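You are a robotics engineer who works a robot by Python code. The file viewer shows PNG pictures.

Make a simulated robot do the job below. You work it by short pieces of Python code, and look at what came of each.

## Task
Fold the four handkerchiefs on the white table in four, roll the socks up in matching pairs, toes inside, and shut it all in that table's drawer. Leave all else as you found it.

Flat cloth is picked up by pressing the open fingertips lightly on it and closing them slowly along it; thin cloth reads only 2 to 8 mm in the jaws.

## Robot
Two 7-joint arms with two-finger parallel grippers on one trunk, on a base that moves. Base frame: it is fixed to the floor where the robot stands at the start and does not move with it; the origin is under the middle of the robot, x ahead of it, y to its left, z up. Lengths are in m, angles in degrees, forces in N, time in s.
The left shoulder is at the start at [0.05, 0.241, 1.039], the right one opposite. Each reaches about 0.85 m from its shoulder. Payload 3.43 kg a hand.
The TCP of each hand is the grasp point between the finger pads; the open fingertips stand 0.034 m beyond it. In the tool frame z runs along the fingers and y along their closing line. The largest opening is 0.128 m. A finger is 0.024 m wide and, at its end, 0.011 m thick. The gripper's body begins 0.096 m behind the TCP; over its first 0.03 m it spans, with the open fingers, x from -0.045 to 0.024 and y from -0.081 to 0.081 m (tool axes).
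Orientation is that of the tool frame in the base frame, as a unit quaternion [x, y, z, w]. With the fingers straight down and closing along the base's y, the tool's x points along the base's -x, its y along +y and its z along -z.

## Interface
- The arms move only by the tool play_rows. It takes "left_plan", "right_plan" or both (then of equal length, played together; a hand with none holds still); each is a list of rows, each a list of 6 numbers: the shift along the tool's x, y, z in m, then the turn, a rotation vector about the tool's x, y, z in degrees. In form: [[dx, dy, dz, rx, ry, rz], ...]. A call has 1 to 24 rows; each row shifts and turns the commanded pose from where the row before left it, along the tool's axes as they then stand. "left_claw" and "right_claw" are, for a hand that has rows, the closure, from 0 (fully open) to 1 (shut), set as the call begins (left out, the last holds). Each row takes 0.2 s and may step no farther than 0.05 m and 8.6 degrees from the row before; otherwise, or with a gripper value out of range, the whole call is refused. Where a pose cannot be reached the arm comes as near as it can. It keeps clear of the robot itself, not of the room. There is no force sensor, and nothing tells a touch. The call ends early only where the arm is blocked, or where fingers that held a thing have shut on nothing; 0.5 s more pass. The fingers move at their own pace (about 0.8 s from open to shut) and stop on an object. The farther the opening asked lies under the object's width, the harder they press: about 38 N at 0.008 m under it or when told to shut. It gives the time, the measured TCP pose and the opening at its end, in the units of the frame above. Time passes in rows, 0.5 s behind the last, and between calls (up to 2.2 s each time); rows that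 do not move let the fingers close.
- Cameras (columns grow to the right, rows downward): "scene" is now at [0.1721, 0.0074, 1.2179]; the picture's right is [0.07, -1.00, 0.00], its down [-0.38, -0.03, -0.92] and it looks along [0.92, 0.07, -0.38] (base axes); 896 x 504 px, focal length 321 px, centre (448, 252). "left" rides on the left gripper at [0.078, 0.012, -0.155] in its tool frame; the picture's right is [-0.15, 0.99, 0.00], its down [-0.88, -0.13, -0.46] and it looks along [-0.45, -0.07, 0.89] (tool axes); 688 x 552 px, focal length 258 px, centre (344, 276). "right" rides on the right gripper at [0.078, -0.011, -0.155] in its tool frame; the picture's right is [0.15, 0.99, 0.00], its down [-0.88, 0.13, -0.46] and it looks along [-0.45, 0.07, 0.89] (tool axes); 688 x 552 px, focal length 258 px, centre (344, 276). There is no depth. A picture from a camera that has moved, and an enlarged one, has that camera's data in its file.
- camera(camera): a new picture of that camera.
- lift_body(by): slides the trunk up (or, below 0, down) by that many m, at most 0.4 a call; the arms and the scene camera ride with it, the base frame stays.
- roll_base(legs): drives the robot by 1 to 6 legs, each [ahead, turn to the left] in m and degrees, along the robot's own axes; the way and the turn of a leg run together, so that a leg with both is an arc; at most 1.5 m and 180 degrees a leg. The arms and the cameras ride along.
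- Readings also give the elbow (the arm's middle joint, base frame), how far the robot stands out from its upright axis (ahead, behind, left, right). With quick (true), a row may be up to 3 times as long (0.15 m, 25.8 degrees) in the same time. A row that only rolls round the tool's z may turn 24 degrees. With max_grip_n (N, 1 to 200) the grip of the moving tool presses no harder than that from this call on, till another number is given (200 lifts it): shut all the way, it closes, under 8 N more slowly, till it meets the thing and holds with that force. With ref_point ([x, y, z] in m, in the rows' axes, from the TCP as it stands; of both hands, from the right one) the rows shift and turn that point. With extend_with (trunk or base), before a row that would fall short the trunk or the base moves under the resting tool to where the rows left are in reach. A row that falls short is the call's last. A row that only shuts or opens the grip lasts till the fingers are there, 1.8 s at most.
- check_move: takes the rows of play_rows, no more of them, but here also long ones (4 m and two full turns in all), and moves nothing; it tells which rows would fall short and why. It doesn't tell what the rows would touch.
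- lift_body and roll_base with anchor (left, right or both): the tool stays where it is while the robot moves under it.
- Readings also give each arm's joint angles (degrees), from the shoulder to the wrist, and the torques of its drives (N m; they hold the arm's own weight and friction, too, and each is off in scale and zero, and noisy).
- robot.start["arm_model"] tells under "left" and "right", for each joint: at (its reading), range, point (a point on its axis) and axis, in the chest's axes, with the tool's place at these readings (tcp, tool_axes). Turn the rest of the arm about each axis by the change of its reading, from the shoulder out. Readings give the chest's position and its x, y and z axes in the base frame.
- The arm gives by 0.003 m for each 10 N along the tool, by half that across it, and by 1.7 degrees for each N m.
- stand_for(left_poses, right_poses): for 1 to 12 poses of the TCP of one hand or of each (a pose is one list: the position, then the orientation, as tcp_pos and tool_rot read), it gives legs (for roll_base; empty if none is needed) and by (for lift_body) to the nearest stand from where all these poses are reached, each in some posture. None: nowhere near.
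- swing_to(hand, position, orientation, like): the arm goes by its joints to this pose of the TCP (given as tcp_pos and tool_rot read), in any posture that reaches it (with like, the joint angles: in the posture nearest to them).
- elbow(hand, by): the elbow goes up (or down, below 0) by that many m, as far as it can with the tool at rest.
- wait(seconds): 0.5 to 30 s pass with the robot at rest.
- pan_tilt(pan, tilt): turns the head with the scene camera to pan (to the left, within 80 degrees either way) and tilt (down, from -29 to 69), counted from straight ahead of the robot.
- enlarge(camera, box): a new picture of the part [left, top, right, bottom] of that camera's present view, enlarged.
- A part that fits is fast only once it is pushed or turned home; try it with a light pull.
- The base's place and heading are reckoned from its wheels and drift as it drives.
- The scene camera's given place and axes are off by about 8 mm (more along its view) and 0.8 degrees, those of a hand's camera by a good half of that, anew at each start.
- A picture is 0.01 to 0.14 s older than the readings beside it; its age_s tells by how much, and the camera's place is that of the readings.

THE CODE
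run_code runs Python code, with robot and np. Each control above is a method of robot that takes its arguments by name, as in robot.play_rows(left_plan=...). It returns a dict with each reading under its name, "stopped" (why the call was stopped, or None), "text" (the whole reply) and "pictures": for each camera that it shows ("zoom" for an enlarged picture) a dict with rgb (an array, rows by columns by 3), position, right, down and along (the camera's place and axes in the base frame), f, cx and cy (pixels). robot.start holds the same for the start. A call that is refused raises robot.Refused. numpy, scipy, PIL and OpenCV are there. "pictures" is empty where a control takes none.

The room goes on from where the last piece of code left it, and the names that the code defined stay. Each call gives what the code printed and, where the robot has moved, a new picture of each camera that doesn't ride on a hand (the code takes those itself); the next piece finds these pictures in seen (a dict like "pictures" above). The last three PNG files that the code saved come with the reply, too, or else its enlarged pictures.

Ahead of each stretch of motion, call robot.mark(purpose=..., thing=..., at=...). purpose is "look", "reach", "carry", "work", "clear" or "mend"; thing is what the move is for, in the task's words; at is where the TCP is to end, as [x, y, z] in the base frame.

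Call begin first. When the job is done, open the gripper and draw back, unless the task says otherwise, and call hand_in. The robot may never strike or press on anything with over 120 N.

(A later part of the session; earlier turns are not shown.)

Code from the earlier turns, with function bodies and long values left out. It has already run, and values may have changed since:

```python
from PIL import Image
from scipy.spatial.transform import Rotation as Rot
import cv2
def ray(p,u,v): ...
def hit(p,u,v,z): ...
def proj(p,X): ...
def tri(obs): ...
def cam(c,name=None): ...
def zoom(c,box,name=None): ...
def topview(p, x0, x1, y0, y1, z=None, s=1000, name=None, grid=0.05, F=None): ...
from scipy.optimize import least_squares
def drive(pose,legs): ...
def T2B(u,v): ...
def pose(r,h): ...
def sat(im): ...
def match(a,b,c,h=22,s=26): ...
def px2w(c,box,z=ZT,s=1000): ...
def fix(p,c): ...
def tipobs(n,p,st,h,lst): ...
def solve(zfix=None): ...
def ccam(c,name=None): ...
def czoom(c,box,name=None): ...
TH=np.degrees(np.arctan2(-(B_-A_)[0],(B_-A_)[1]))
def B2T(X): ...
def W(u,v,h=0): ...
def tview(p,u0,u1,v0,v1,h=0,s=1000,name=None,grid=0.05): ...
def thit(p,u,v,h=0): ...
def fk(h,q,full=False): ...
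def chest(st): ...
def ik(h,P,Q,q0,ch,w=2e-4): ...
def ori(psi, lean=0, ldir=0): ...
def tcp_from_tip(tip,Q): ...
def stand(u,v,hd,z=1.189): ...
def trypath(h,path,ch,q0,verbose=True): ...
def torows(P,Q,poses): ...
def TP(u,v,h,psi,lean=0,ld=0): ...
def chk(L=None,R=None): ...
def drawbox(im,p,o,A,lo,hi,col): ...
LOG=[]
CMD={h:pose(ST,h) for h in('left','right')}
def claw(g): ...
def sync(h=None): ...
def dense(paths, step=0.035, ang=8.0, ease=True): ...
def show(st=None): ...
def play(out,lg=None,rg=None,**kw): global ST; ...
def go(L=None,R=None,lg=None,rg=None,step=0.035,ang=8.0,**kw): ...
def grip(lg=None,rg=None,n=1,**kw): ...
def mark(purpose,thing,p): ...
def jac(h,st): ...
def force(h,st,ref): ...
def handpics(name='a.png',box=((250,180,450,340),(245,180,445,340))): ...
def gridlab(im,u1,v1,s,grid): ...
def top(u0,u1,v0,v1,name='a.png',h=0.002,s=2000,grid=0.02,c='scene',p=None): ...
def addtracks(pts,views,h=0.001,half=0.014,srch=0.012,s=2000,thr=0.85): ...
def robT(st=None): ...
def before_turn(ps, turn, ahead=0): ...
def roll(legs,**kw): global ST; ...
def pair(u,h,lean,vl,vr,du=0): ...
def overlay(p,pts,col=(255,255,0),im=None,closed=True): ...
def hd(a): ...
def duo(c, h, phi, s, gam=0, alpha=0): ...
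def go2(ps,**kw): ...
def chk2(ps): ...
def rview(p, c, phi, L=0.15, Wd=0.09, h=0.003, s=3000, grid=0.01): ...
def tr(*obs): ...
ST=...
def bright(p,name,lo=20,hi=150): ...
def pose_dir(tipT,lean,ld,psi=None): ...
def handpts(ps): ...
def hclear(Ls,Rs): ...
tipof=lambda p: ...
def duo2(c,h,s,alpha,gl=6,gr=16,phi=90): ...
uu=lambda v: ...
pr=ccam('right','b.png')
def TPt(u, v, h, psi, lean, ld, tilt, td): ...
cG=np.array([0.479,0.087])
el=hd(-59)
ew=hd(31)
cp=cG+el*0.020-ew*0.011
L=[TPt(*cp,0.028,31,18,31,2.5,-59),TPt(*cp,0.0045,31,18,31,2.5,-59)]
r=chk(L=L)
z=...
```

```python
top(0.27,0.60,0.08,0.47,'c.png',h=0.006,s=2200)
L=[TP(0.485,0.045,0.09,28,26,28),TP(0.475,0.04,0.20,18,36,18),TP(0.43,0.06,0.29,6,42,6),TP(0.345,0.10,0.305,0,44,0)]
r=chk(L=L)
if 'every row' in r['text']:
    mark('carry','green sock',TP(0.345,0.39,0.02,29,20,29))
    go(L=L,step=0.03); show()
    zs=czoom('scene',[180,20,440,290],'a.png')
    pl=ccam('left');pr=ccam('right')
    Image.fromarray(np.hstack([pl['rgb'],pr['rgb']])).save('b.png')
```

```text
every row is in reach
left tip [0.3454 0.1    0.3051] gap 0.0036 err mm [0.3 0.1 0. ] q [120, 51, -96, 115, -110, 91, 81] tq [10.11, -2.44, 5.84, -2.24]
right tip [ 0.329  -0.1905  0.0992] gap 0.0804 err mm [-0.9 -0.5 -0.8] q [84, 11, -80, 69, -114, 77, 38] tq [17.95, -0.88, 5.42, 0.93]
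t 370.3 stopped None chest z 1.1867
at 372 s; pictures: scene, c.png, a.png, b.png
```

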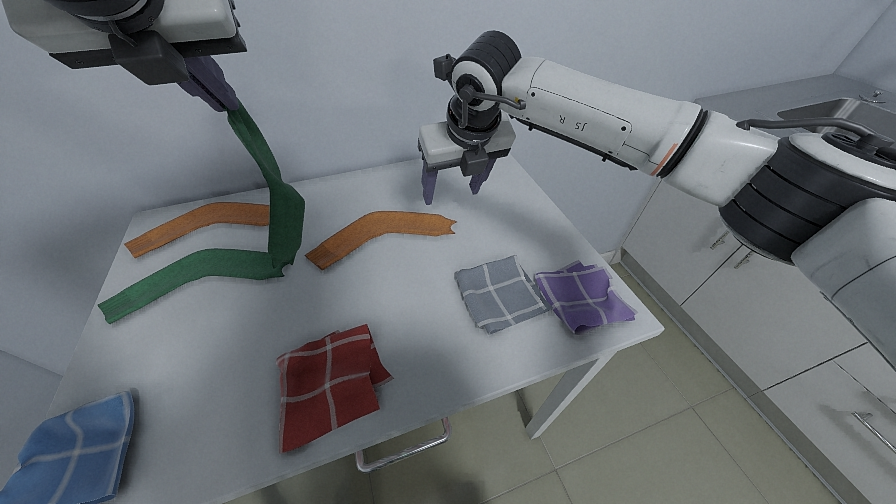

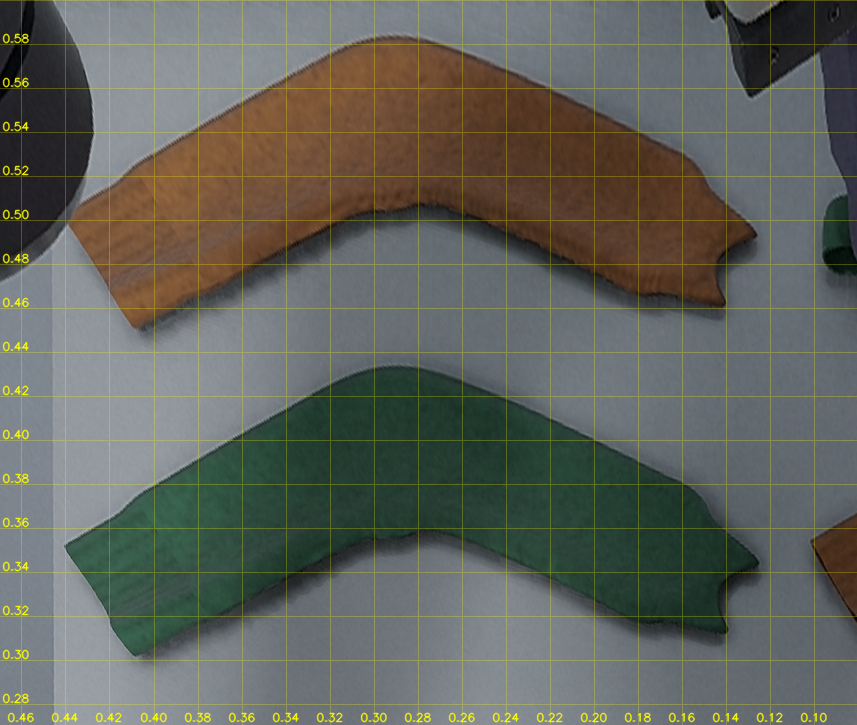

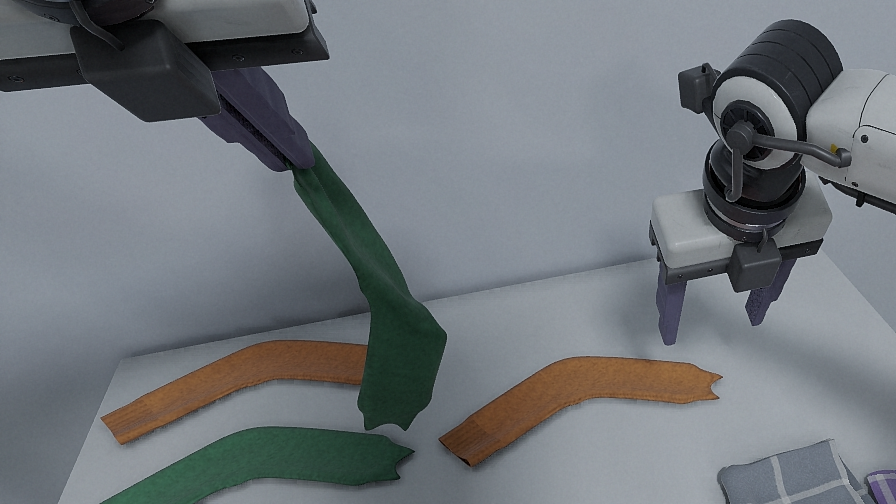

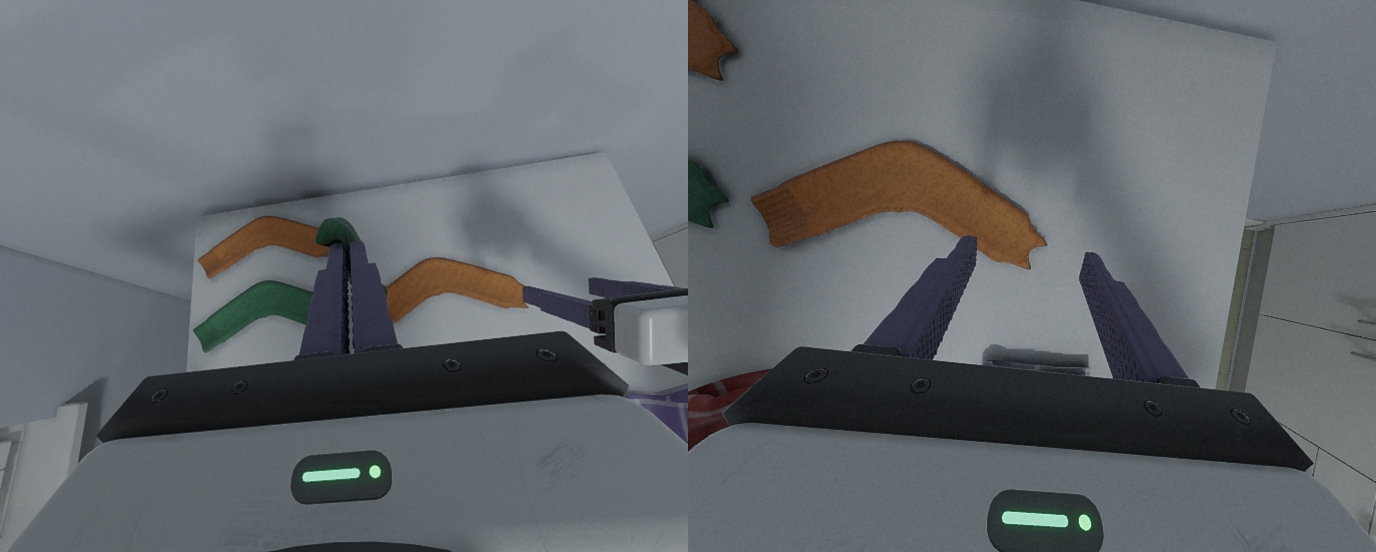

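```python
L=[TP(0.345,0.11,0.31,35,38,35),TP(0.345,0.115,0.31,70,34,70)]
r=chk(L=L); print(min(hclear(L,[CMD['right']]*2)))
if 'every row' in r['text']:
    go(L=L,step=0.03,ang=7); show()
    zs=czoom('scene',[160,20,420,300],'a.png')
    pl=ccam('left','b.png')
```

```text
every row is in reach
0.132
left tip [0.3453 0.1154 0.3104] gap 0.0034 err mm [0.1 0.3 0.3] q [125, 16, -119, 62, -81, 112, 122] tq [14.88, 0.11, 3.36, -3.02]
right tip [ 0.3288 -0.19    0.0995] gap 0.0804 err mm [-1.1  0.  -0.5] q [84, 11, -80, 69, -114, 77, 38] tq [17.81, -0.47, 6.13, 0.51]
t 377.1 stopped None chest z 1.1862
at 378 s; pictures: scene, a.png, b.png
```

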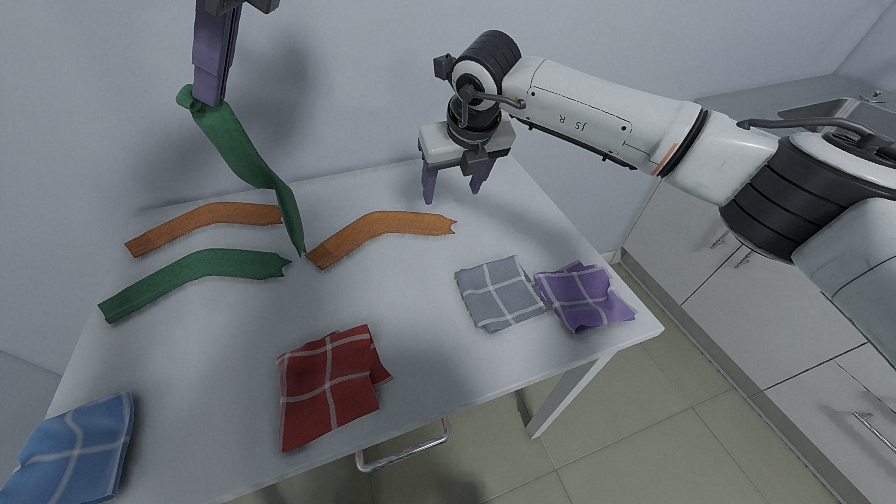

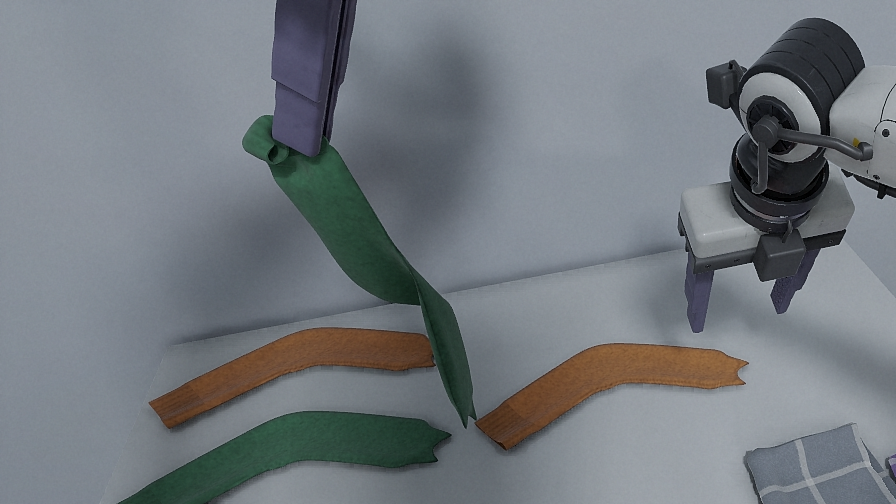

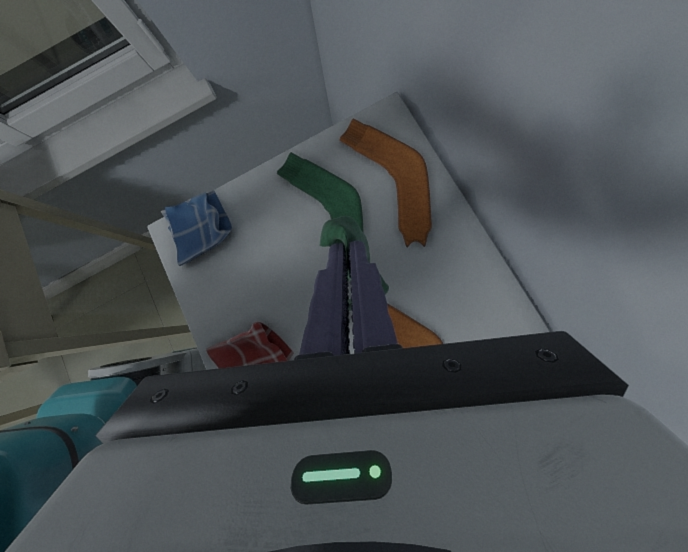

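```python
for h in (0.02,0.035,0.05,0.065): print(h,thit(zs,466,427,h),thit(zs,475,419,h))
zr=czoom('right',[0,120,140,330],'a.png')
```

```text
0.02 [0.3369 0.1062 0.02  ] [0.3454 0.0968 0.02  ]
0.035 [0.3219 0.1019 0.035 ] [0.3301 0.0928 0.035 ]
0.05 [0.3069 0.0976 0.05  ] [0.3148 0.0888 0.05  ]
0.065 [0.2919 0.0933 0.065 ] [0.2995 0.0848 0.065 ]
at 378 s; pictures: a.png
```

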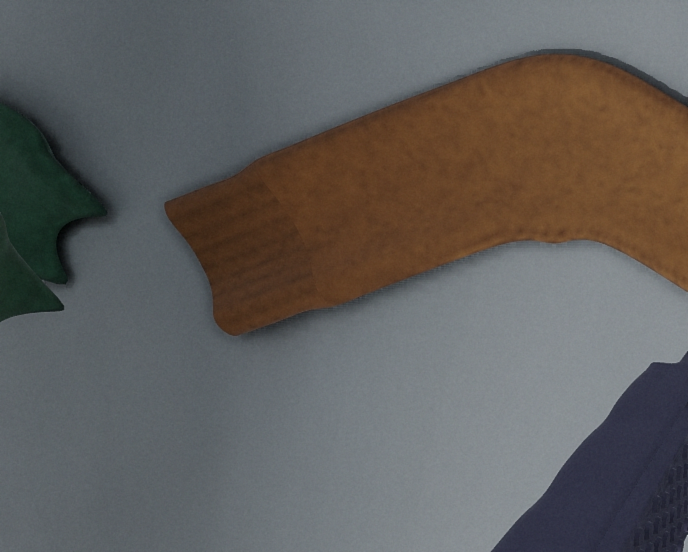

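```python
tr((zs,475,419),(zr,63,308)); tr((zs,466,427),(zr,63,308))
```

```text
[0.3097 0.0864 0.0528] [[1.9, 1.3], [-8.6, -3.7]]
[0.3094 0.0968 0.0442] [[2.7, 1.8], [-12.1, -5.2]]
at 378 s; pictures: none, as the robot has not moved
```

```python
L=[TP(0.368,0.14,0.275,62,32,62),TP(0.385,0.175,0.24,56,30,56),TP(0.405,0.235,0.185,52,28,52),TP(0.415,0.29,0.13,48,25,48)]
L2=[TP(0.385,0.335,0.075,40,22,40),TP(0.343,0.378,0.022,31,18,31)]
r=chk(L=L+L2)
if 'every row' in r['text']:
    go(L=L,step=0.02); show()
    zs=czoom('scene',[70,130,340,340],'a.png')
    top(0.27,0.50,0.08,0.47,'c.png',h=0.006,s=2200)
```

```text
every row is in reach
left tip [0.4155 0.2907 0.1304] gap 0.0034 err mm [0.5 0.7 0.4] q [115, 53, -123, 83, -99, 82, 97] tq [12.97, -4.63, 5.36, -1.6]
right tip [ 0.3288 -0.1903  0.0995] gap 0.0804 err mm [-1.1 -0.3 -0.5] q [84, 11, -80, 69, -114, 77, 38] tq [17.7, -1.74, 5.42, 0.13]
t 380.9 stopped None chest z 1.186
at 381 s; pictures: scene, a.png, c.png
```

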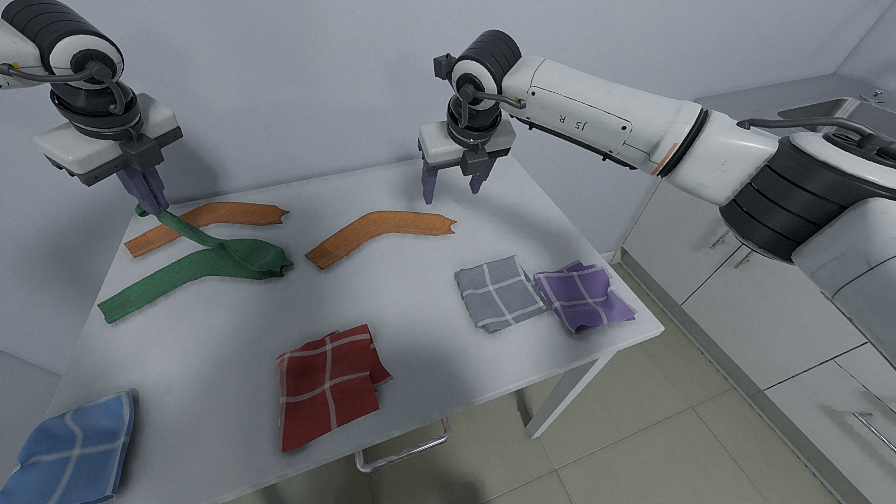

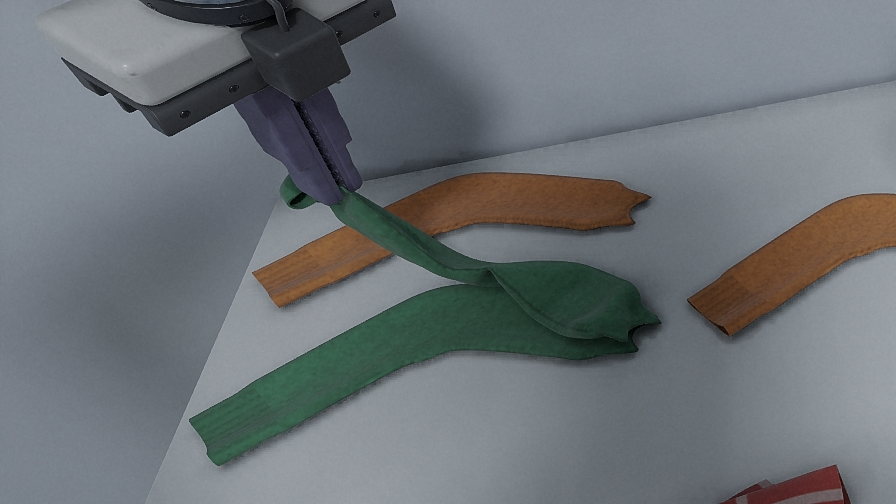

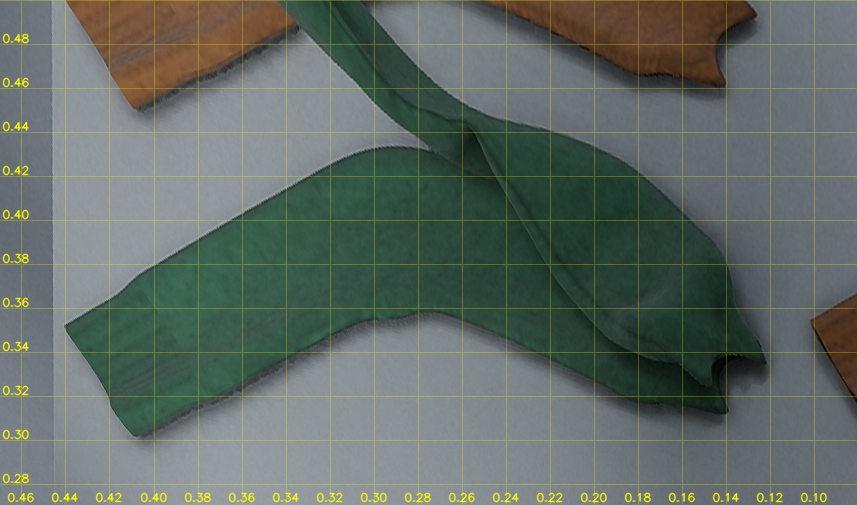

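```python
L2=[TP(0.385,0.325,0.085,38,22,38),TP(0.355,0.36,0.045,32,19,32),TP(0.342,0.374,0.020,31,16,31)]
go(L=L2,step=0.018); show()
zs=czoom('scene',[70,170,340,350],'a.png')
top(0.27,0.50,0.08,0.47,'c.png',h=0.008,s=2200)
pl=ccam('left','b.png')
```

```text
left tip [0.343  0.3747 0.0203] gap 0.0034 err mm [0.8 0.8 0.3] q [108, 78, -123, 97, -104, 68, 74] tq [8.32, -4.0, 5.89, -0.3]
right tip [ 0.3287 -0.1901  0.0996] gap 0.0804 err mm [-1.2 -0.1 -0.4] q [84, 11, -80, 69, -114, 77, 38] tq [17.7, -1.32, 5.71, 0.76]
t 383.1 stopped None chest z 1.1865
at 383 s; pictures: scene, a.png, c.png, b.png
```

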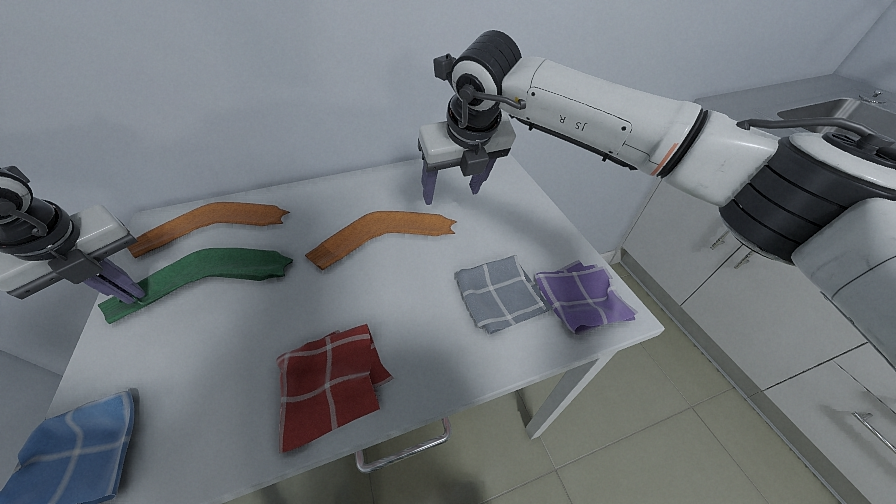

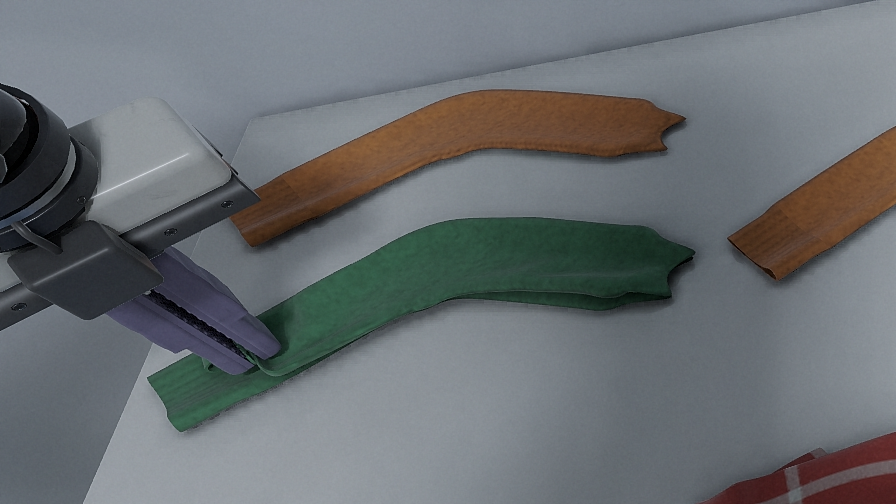

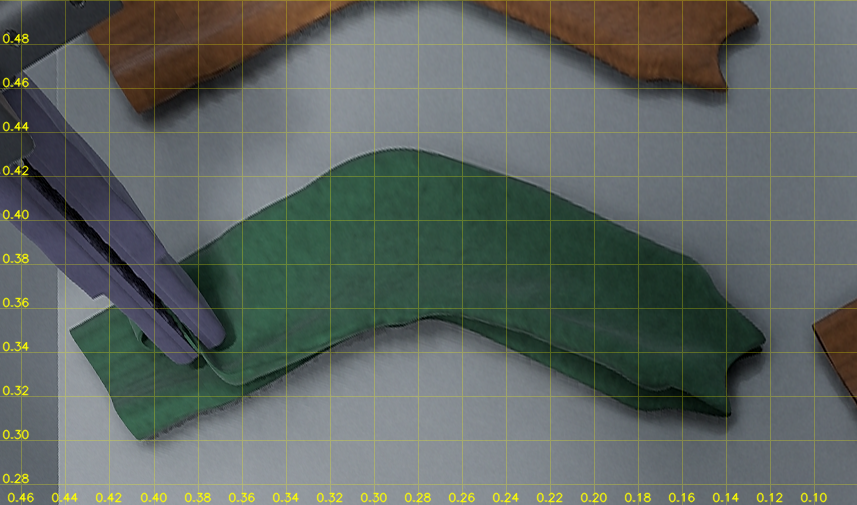

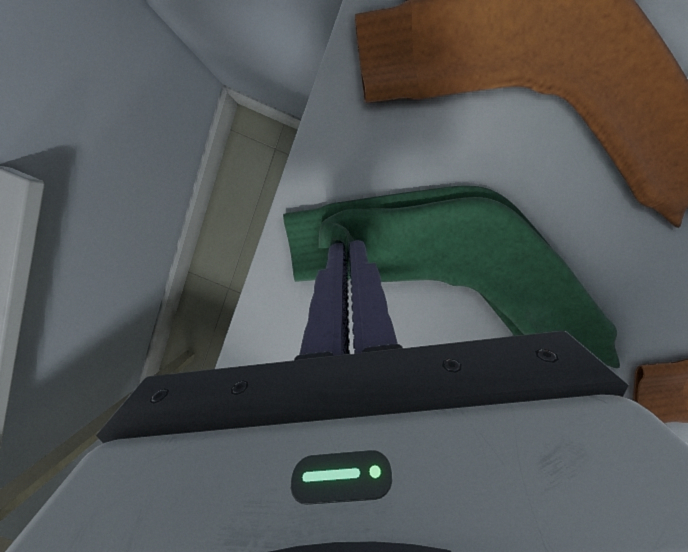

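```python
cG1=np.array([0.3255,0.4225]); el=hd(-58); ew=hd(32)
cp=cG1+el*0.033
L=[TP(0.340,0.384,0.024,31,12,31),TP(*cp,0.022,32,2,32),TPt(*cp,0.0015,32,0,32,2.0,-58)]
r=chk(L=L)
if 'every row' in r['text']:
    mark('reach','green socks',L[-1])
    go(L=L,lg=0.054,step=[0.004,0.01,0.008],max_grip_n=200); show()
    z=czoom('left',[240,150,460,330]); bright(z,'b.png',5,120)
    zs=czoom('scene',[70,250,200,350],'a.png')
```

```text
every row is in reach
left tip [0.3443 0.3951 0.0058] gap 0.0538 err mm [1.2 0.6 4.3] q [102, 72, -120, 74, -80, 71, 50] tq [7.13, -3.63, 3.84, -0.77]
right tip [ 0.3281 -0.1902  0.1002] gap 0.0804 err mm [-1.8 -0.3  0.2] q [84, 11, -80, 69, -114, 77, 38] tq [16.52, -0.73, 5.46, 0.2]
t 385.1 stopped None chest z 1.1867
at 385 s; pictures: scene, b.png, a.png
```

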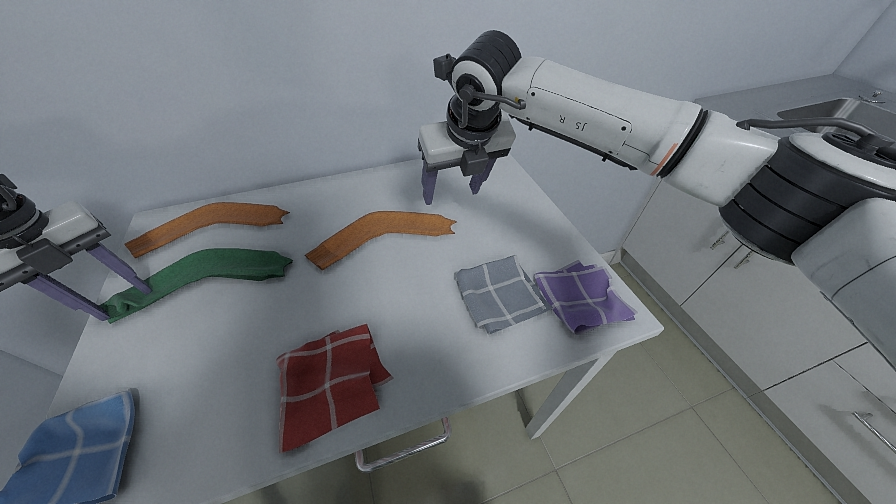

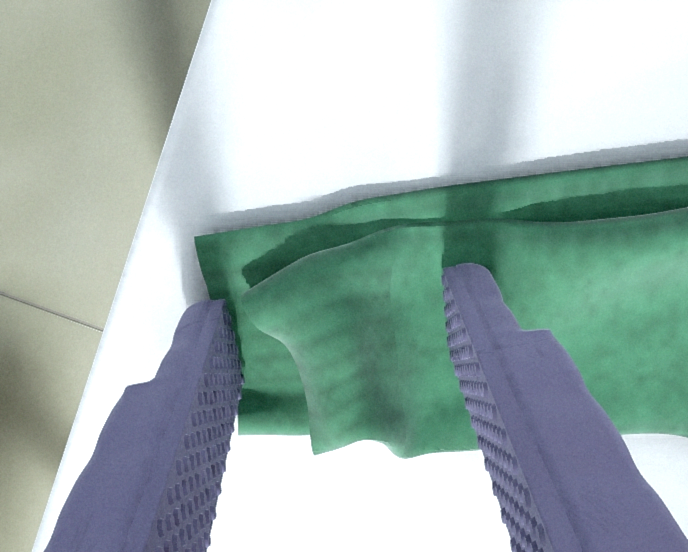

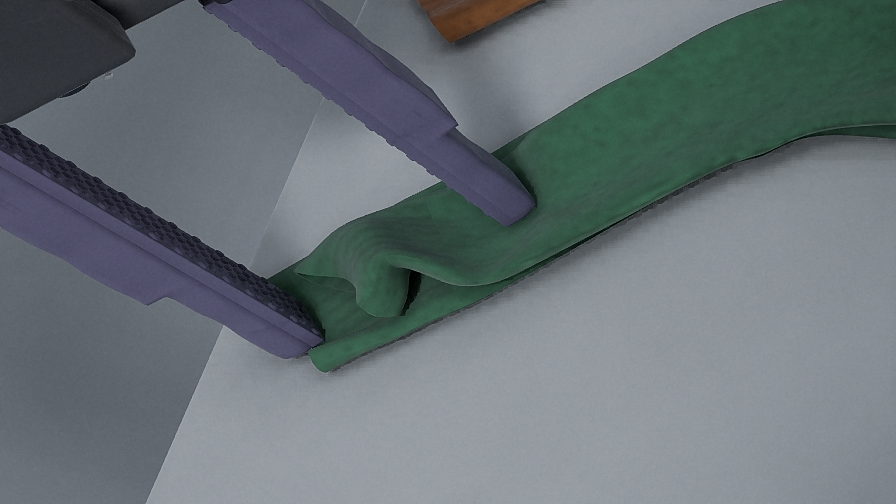

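```python
p3=TPt(*(cG1+el*0.056),0.0028,32,0,32,2.0,-58)
go(L=[p3],lg=0.0,step=0.003,max_grip_n=20); show()
z=czoom('left',[240,150,460,330]); bright(z,'b.png',5,120)
zs=czoom('scene',[70,250,200,350],'a.png')
```

```text
left tip [0.3568 0.3752 0.0061] gap 0.0076 err mm [1.5 0.3 3.3] q [100, 69, -120, 72, -79, 71, 52] tq [8.73, -2.14, 3.75, -0.68]
right tip [ 0.3285 -0.1903  0.0997] gap 0.0804 err mm [-1.4 -0.3 -0.3] q [84, 11, -80, 69, -114, 77, 38] tq [17.66, -0.83, 5.96, 0.65]
t 387.5 stopped None chest z 1.1865
at 387 s; pictures: scene, b.png, a.png
```

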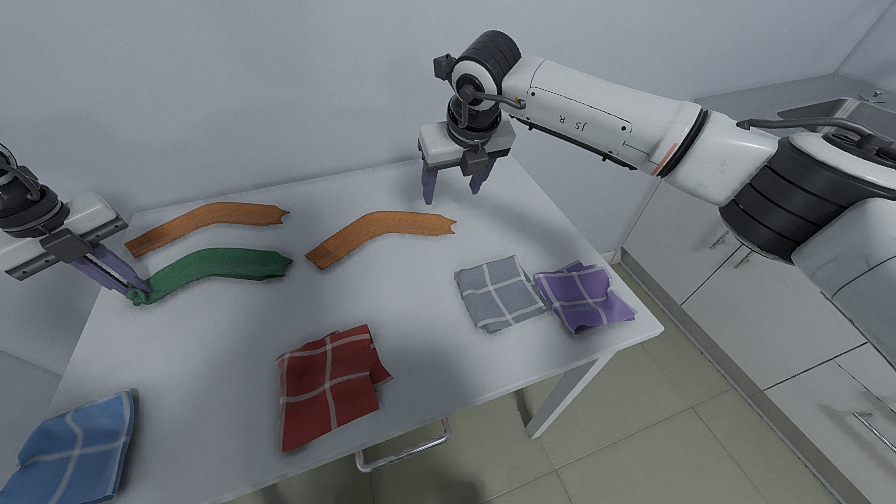

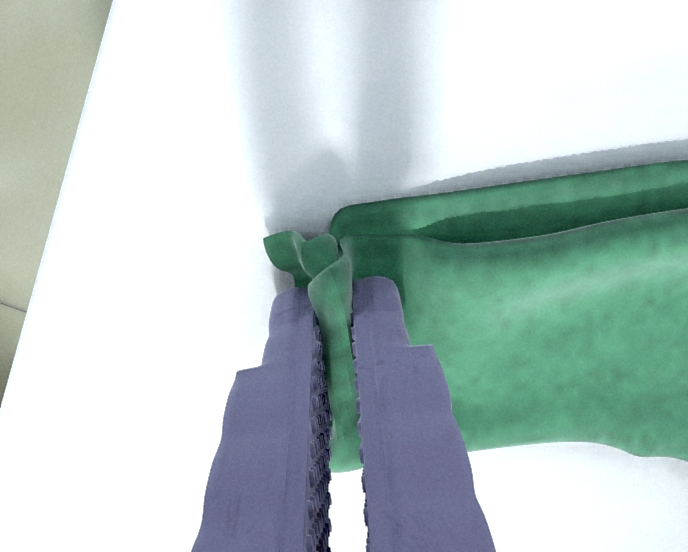

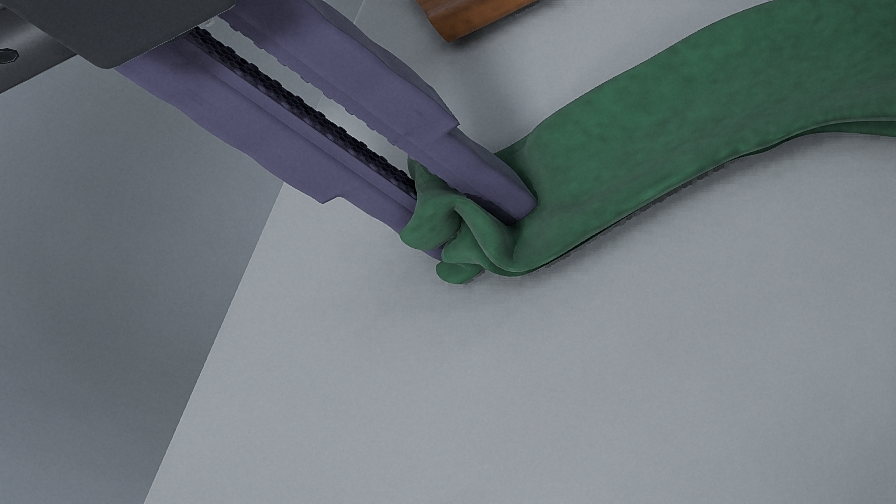

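```python
def HP(u,v,h,head,down=0,rl=0):
    Q=ori(head,90-down,head)*Rot.from_euler('z',rl,degrees=True)
    return tcp_from_tip(W(u,v,h),Q),Q
def track(hand,poses,q=None,start=None):
    q=np.array(ST[hand+'_joint angles'] if q is None else q,float); ch=chest(ST)
    o=dense({hand:[start or CMD[hand]]+poses},0.04,8)[hand]; worst=0
    for P,Q in o:
        q,e=ik(hand,P,Q,q,ch); worst=max(worst,e)
    return np.round(q),round(worst,4)
for head in (20,35,50,65,80):
    for tip in[(0.28,0.05,0.20),(0.25,0.0,0.25)]:
        print(head,tip,track('right',[HP(*tip,head)]))
```

```text
20 (0.28, 0.05, 0.2) (array([ 123.,  -22., -132.,  107., -163.,   71.,  146.]), np.float64(0.045))
20 (0.25, 0.0, 0.25) (array([ 138.,  -22., -136.,  120., -163.,   74.,  161.]), np.float64(0.0379))
35 (0.28, 0.05, 0.2) (array([  28.,    5.,  -51.,  104., -163.,   27.,    9.]), np.float64(0.0))
35 (0.25, 0.0, 0.25) (array([  37.,   18.,  -53.,  117., -163.,   33.,   25.]), np.float64(0.0))
50 (0.28, 0.05, 0.2) (array([  58.,   20.,  -78.,   95., -150.,    3.,   30.]), np.float64(0.0))
50 (0.25, 0.0, 0.25) (array([  64.,   31.,  -77.,  107., -137.,    6.,   25.]), np.float64(0.0))
65 (0.28, 0.05, 0.2) (array([ 46.,   9., -51.,  80., -68.,  39., -68.]), np.float64(0.0))
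65 (0.25, 0.0, 0.25) (array([ 48.,  20., -49.,  92., -67.,  40., -58.]), np.float64(0.0))
80 (0.28, 0.05, 0.2) (array([ 53.,  -0., -44.,  56., -60.,  65., -81.]), np.float64(0.0))
80 (0.25, 0.0, 0.25) (array([ 53.,  10., -43.,  71., -58.,  64., -71.]), np.float64(0.0))
at 387 s; pictures: none, as the robot has not moved
```

```python
def fkB(hand,q,ch=None):
    c,A=ch or chest(ST); p,R_,pts,ax=fk(hand,np.array(q,float),True)
    return c+A@p,Rot.from_matrix(A@R_),np.array([c+A@x for x in pts])
def straight(hand,tipT,down,q0,j6=0):
    tgt=W(*tipT)
    def res(x):
        q=np.r_[x,q0[4],j6,q0[6]]; P,Q,_=fkB(hand,q); z=Q.apply([0,0,1])
        return np.r_[P+0.034*z-tgt,0.3*(z[2]+np.sin(np.radians(down))),1e-5*(x-q0[:4])]
    s=least_squares(res,np.array(q0[:4],float)); q=np.r_[s.x,q0[4],j6,q0[6]]; P,Q,pts=fkB(hand,q); z=Q.apply([0,0,1]); x=Q.apply([1,0,0])
    head=np.degrees(np.arctan2(z[1],z[0]))-TH
    rl=(ori(head,90-down,head).inv()*Q).as_rotvec(degrees=True)[2]
    return q,head,rl,B2T(pts[3]),np.linalg.norm(s.fun[:4])
for tip in[(0.28,0.05,0.20),(0.26,0.03,0.22),(0.25,0.0,0.25)]:
    for dn_ in(0,-5):
        q,head,rl,elb,e=straight('right',tip,dn_,np.array([58,20,-78,95,-140,0,-155.]))
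        print(tip,dn_,np.round(q),round(head,1),'roll',round(rl,1),'elbow',elb,round(e,4))
```

```text
(0.28, 0.05, 0.2) 0 [  61.   20.  -81.   94. -140.    0. -155.] 51.6 roll -178.3 elbow [-0.0883 -0.3854  0.2089] 0.0
(0.28, 0.05, 0.2) -5 [  51.   18.  -72.   94. -140.    0. -155.] 48.5 roll -168.0 elbow [-0.1092 -0.3652  0.1622] 0.0
(0.26, 0.03, 0.22) 0 [  65.   26.  -82.  100. -140.    0. -155.] 52.7 roll 178.0 elbow [-0.1002 -0.4121  0.2277] 0.0
(0.26, 0.03, 0.22) -5 [  54.   24.  -74.  100. -140.    0. -155.] 50.0 roll -172.7 elbow [-0.1182 -0.3952  0.1808] 0.0
(0.25, 0.0, 0.25) 0 [  70.   32.  -84.  105. -140.    0. -155.] 52.2 roll 172.7 elbow [-0.114  -0.4391  0.256 ] 0.0
(0.25, 0.0, 0.25) -5 [  59.   30.  -75.  105. -140.    0. -155.] 50.2 roll -178.8 elbow [-0.1275 -0.4256  0.209 ] 0.0
at 387 s; pictures: none, as the robot has not moved
```

```python
qW=np.array([61,20,-81,94,-140,0,-155.])
q,head,rl,elb,e=straight('right',(0.28,0.05,0.20),0,qW); qW=q
q0=np.array(ST['right_joint angles'])
for t in np.linspace(0,1,9):
    P,Q,pts=fkB('right',q0+(qW-q0)*t); hp=np.array([B2T(x) for x in handpts((P,Q))])
    print(round(t,2),B2T(P+Q.apply([0,0,.034])),'min h',hp[:,2].min().round(3),'max u',hp[:,0].max().round(3))
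L=[TP(0.37,0.33,0.11,36,10,20),TP(0.35,0.25,0.23,55,24,0),TP(0.32,0.18,0.35,80,38,-10),TP(0.29,0.14,0.46,100,48,-15)]
print(track('left',L)); r=chk(L=L)
```

```text
0.0 [ 0.3287 -0.1902  0.1005] min h 0.1 max u 0.353
0.12 [ 0.3491 -0.1627  0.0952] min h 0.095 max u 0.351
0.25 [ 0.3631 -0.1322  0.0958] min h 0.096 max u 0.363
0.38 [ 0.3699 -0.0995  0.1021] min h 0.102 max u 0.37
0.5 [ 0.3687 -0.0659  0.1135] min h 0.114 max u 0.369
0.62 [ 0.3591 -0.0326  0.1297] min h 0.11 max u 0.359
0.75 [ 0.3409 -0.0012  0.15  ] min h 0.114 max u 0.341
0.88 [0.3144 0.0268 0.1738] min h 0.096 max u 0.314
1.0 [0.28 0.05 0.2 ] min h 0.097 max u 0.28
(array([144.,  59., -95., 111., -89.,  92., 170.]), np.float64(0.0))
every row is in reach
at 387 s; pictures: scene
```

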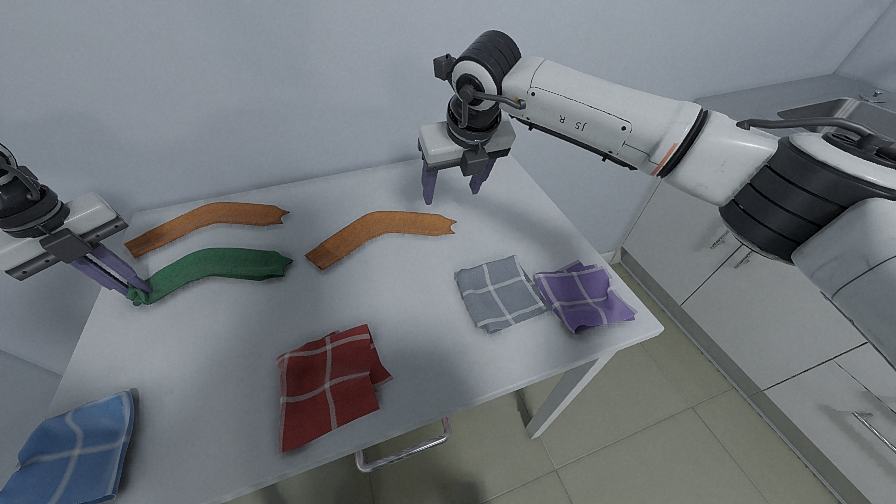

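```python
L=[TP(0.37,0.33,0.11,36,10,20),TP(0.35,0.25,0.23,50,24,5),TP(0.33,0.17,0.35,68,38,0),TP(0.31,0.12,0.46,80,48,0)]
r=chk(L=L)
def swing(hand,q,show_=True):
    global ST
    P,Q,_=fkB(hand,q)
    ST=robot.swing_to(hand=hand,position=P.tolist(),orientation=Q.as_quat().tolist(),like=[float(x) for x in q]); LOG.append(ST); sync(hand)
    if show_: show()
if 'every row' in r['text']:
    mark('carry','green socks',L[-1])
    go(L=L,step=0.03)
    mark('reach','green socks',fkB('right',qW)[0])
    t0=ST['time_s']; swing('right',qW); print('dt',ST['time_s']-t0); print(ST['text'][:700])
    zs=czoom('scene',[100,0,460,300],'a.png')
    pr=ccam('right','b.png')
```

```text
every row is in reach
left tip [0.3107 0.1209 0.4613] gap 0.0059 err mm [0.7 1.1 1.3] q [142, 47, -97, 104, -94, 98, 150] tq [8.68, -4.38, 4.45, -3.58]
right tip [0.2796 0.0496 0.201 ] gap 0.0804 err mm [0. 0. 0.] q [62, 21, -82, 94, -145, 0, -150] tq [14.09, -1.05, 6.67, 2.2]
t 396.1 stopped None chest z 1.186
dt 4.5
time_s: 396.1
left_tcp_pos: [1.083, 0.3382, 1.3221]
left_tool_rot: [0.678, 0.613, 0.319, 0.25]
left_finger_gap: 0.0059
left_joint angles: [142.3, 46.9, -97.2, 104.3, -94.4, 98.5, 150.3]
left_joint torques: [8.68, -4.38, 4.45, -3.58, -0.84, -0.26, 0.09]
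left_elbow: [0.841, 0.594, 1.363]
right_tcp_pos: [1.0633, 0.2384, 1.039]
right_tool_rot: [-0.324, 0.629, 0.34, 0.62]
right_finger_gap: 0.0804
right_joint angles: [61.9, 20.6, -81.6, 94.0, -145.0, -0.2, -149.6]
right_joint torques: [14.09, -1.05, 6.67, 2.2, -0.05, -0.95, 0.05]
right_elbow: [0.7481, -0.196, 1.049]
trunk travel left (down, up): [-0.358, 0.043]
robot x, y, heading: [0.5306, 0.2105, -15.6]
stands out: [0.56, 0.28, 0.52, 0.39]
chest
at 396 s; pictures: scene, a.png, b.png
```

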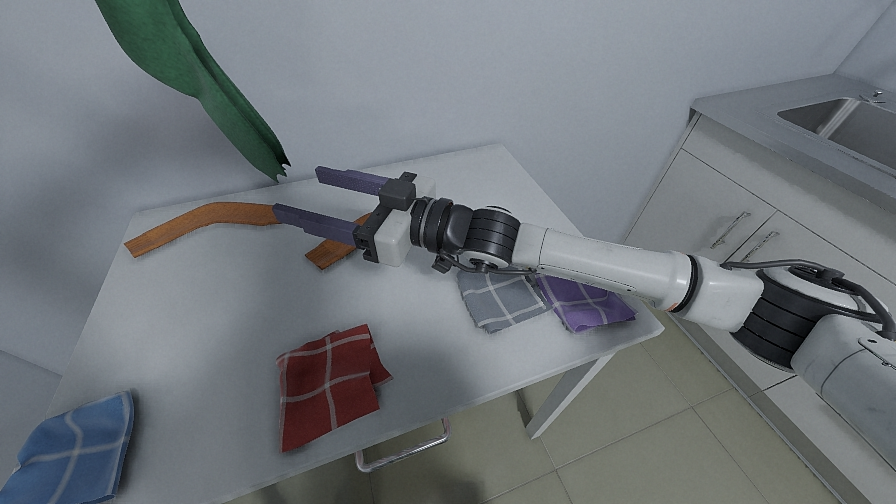

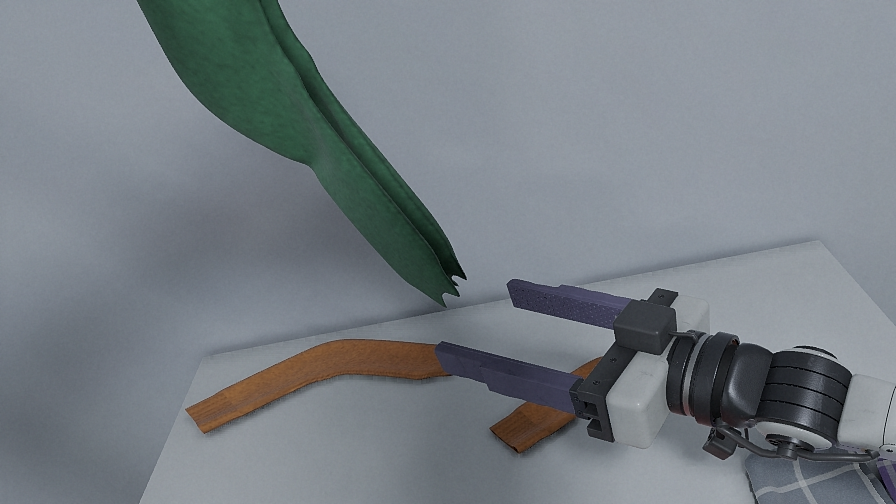

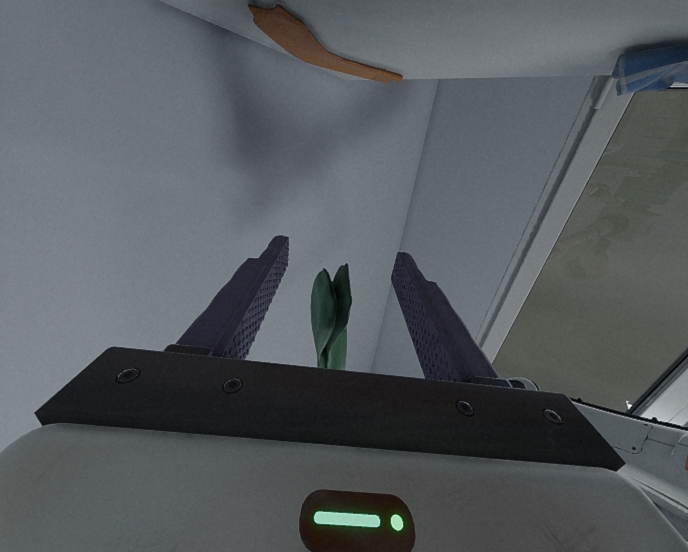

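```python
zs=czoom('scene',[235,120,325,200]); bright(zs,'a.png',10,170)
zr=czoom('right',[290,245,380,375]); bright(zr,'b.png',5,140)
pl=ccam('left','c.png')
```

```text
at 396 s; pictures: a.png, b.png, c.png
```

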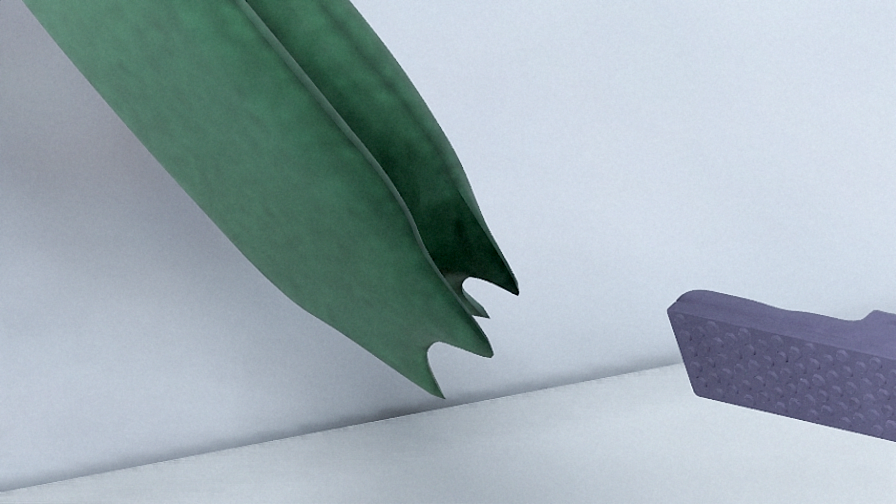

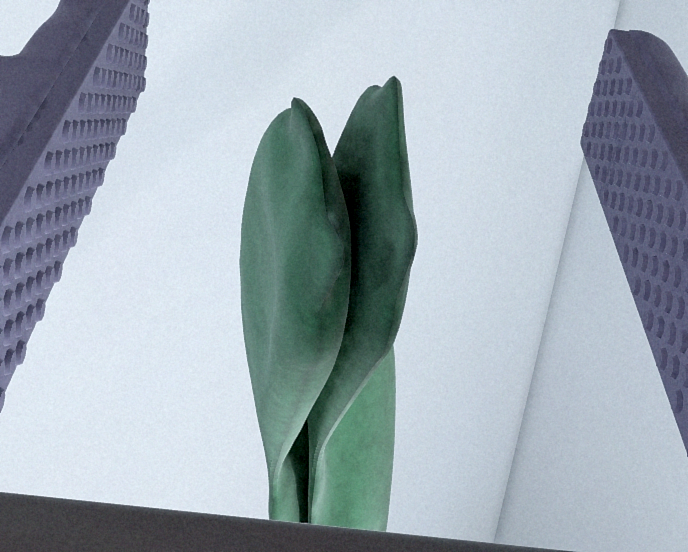

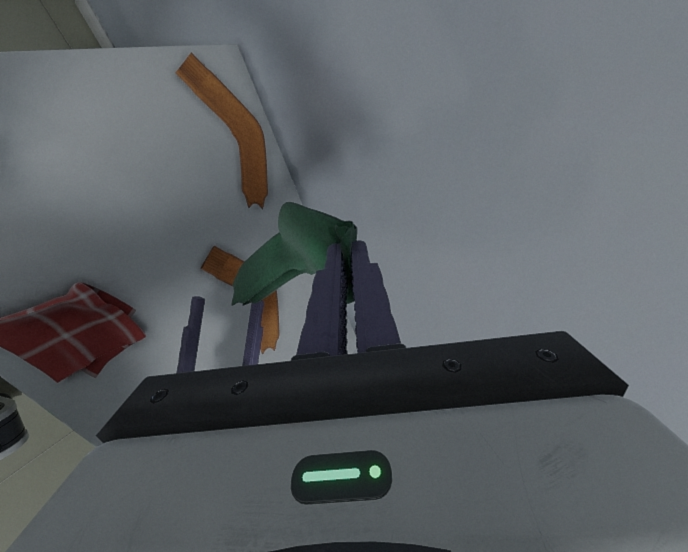

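```python
def intool(hand,XT):
    P,Q=pose(ST,hand); return np.round(Q.inv().apply(W(*XT)-P),4)
for nm,a,b in[('near sock, inner spike',(493,356),(395,77)),('near sock, outer spike',(444,398),(376,86)),('far sock, inner spike',(519,294),(296,98)),('far outer',(488,318),(288,110))]:
    print(nm,end=' '); X=tr((zs,*a),(zr,*b)); print('   tool',intool('right',X))
ps=ccam('scene')
print('heel near sock'); X=tr((ps,200,97),(pl,284,204)); print(intool('right',X))
```

```text
near sock, inner spike [0.2893 0.0634 0.2157] [[-13.4, 25.7], [-26.3, 16.0]]
   tool [-0.0147  0.0012  0.0508]
near sock, outer spike [0.2899 0.0698 0.215 ] [[5.3, -9.4], [9.8, -5.5]]
   tool [-0.0139  0.0046  0.0562]
far sock, inner spike [0.3047 0.0546 0.2224] [[-9.2, 14.3], [-15.4, 9.3]]
   tool [-0.0218 -0.0161  0.0534]
far outer [0.3038 0.0581 0.2228] [[4.3, -6.3], [6.9, -4.0]]
   tool [-0.0222 -0.0132  0.0556]
heel near sock
[0.385  0.1467 0.2928] [[-5.9, 4.9], [6.0, 4.4]]
[-0.0925 -0.0204  0.1754]
at 396 s; pictures: none, as the robot has not moved
```

```python
for nm,a,b in[('near sock, inner spike',(493,356),(376,86)),('near sock, outer spike',(444,398),(395,77)),('far sock, inner spike',(519,294),(288,110)),('far outer',(488,318),(296,98)),
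              ('alt near inner',(493,356),(400,130)),('inner shoulder',(420,240),(415,235))]:
    print(nm,end=' '); X=tr((zs,*a),(zr,*b)); print('   tool',intool('right',X))
```

```text
near sock, inner spike [0.2908 0.0622 0.2167] [[-9.3, 16.8], [-17.4, 10.4]]
   tool [-0.0158 -0.0007  0.0508]
near sock, outer spike [0.2886 0.0711 0.214 ] [[0.3, -0.6], [0.7, -0.4]]
   tool [-0.0129  0.0065  0.0565]
far sock, inner spike [0.3041 0.0535 0.2238] [[-6.0, 9.0], [-9.8, 5.9]]
   tool [-0.0232 -0.0163  0.0522]
far outer [0.3044 0.0593 0.2214] [[0.8, -1.1], [1.2, -0.7]]
   tool [-0.0208 -0.013   0.0569]
alt near inner [0.282  0.0602 0.2224] [[-9.0, 16.3], [-16.9, 10.1]]
   tool [-0.0213  0.0051  0.0438]
inner shoulder [0.2799 0.0655 0.2501] [[-16.4, 27.1], [-25.0, 15.6]]
   tool [-0.0489  0.0108  0.0466]
at 396 s; pictures: none, as the robot has not moved
```

```python
for nm,a,b in[('near inner',(493,356),(413,235)),('far inner',(519,294),(333,265))]:
    print(nm,end=' '); X=tr((zs,*a),(zr,*b)); print('   tool',intool('right',X))
# view of the plane of the fingers from the scene camera
P,Q=pose(ST,'right')
def planeview(p,P,Q,y0,xr=(-0.16,0.04),zr_=(-0.06,0.18),s=3000):
    zz,xx=np.meshgrid(np.arange(zr_[1],zr_[0],-1/s),np.arange(xr[0],xr[1],1/s))
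    X=P+Q.apply(np.c_[xx.ravel(),np.full(xx.size,y0),zz.ravel()]); d=X-np.array(p['position'])
    al=d@np.array(p['along']); mx=(p['cx']+p['f']*(d@np.array(p['right']))/al).reshape(xx.shape); my=(p['cy']+p['f']*(d@np.array(p['down']))/al).reshape(xx.shape)
    im=cv2.remap(np.ascontiguousarray(p['rgb']),mx.astype(np.float32),my.astype(np.float32),cv2.INTER_LINEAR)
    for z_ in np.arange(zr_[0],zr_[1],0.02):
        c=int((zr_[1]-z_)*s); cv2.line(im,(c,0),(c,im.shape[0]),(200,200,0),1); cv2.putText(im,'%.2f'%z_,(c-30,12),0,0.4,(255,255,0),1)
    for x_ in np.arange(xr[0],xr[1],0.02):
        r_=int((x_-xr[0])*s); cv2.line(im,(0,r_),(im.shape[1],r_),(200,200,0),1); cv2.putText(im,'%.2f'%x_,(0,r_-2),0,0.4,(255,255,0),1)
    return im
zb=czoom('scene',[90,0,400,260])
Image.fromarray(planeview(zb,P,Q,0.007,(-0.24,0.04))).save('a.png')
```

```text
near inner [0.2676 0.0541 0.235 ] [[0.6, -0.9], [1.0, -0.6]]
   tool [-0.0337  0.013   0.0301]
far inner [0.278  0.0454 0.2424] [[5.0, -6.8], [7.6, -4.5]]
   tool [-0.0415 -0.0003  0.0297]
at 396 s; pictures: a.png
```

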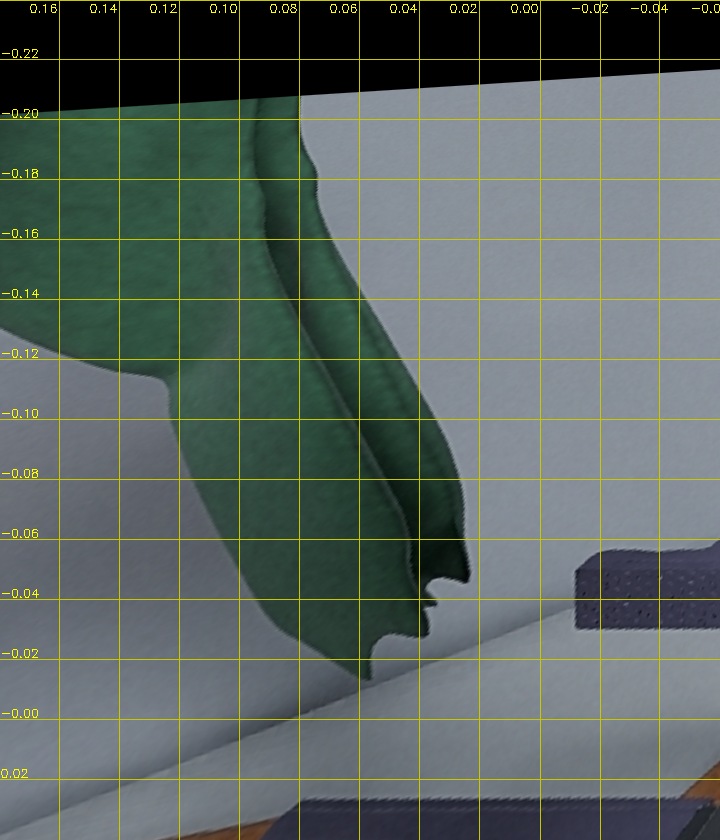

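```python
mid=np.array([0.278,0.0626,0.2245])
def pose_at(pt,loc,head,down,rl):
    Q=HP(0,0,0,head,down,rl)[1]; return W(*pt)-Q.apply(loc),Q
g=pose_at(mid,[0.028,0.008,-0.008],52,36,180)
tipg=tipof(g); print(tipg)
q,head,rl,elb,e=straight('right',tuple(tipg),36,np.array([120,20,-120,94,-100,0,-155.])); print(np.round(q),head,rl,elb,e)
g0=pose_at(mid,[0.012,0.008,0.02],52,22,180)
print(track('right',[g0,g])); r=chk(R=[g0,g]); print(hclear([CMD['left']]*2,[g0,g]))
```

```text
[0.3154 0.0974 0.2225]
[ 135.  -18. -137.   84. -100.    0. -155.] 37.33908886497267 128.5637532519608 [-0.0646 -0.1826  0.5427] 5.422734249512414e-06
(array([  97.,    2.,  -94.,   78.,  -90.,   34., -171.]), np.float64(0.0057))
right hand would fall short: row 2 (row 2: joint 7 at its end (1 is at the shoulder); short by 0.009 m and 4.0 degrees; another posture of the arm reaches the last pose; with extend_with the robot looks for a place from which the rows are in reach)
[0.231, 0.211, 0.193, 0.178, 0.165, 0.15, 0.133, 0.119]
at 396 s; pictures: scene
```

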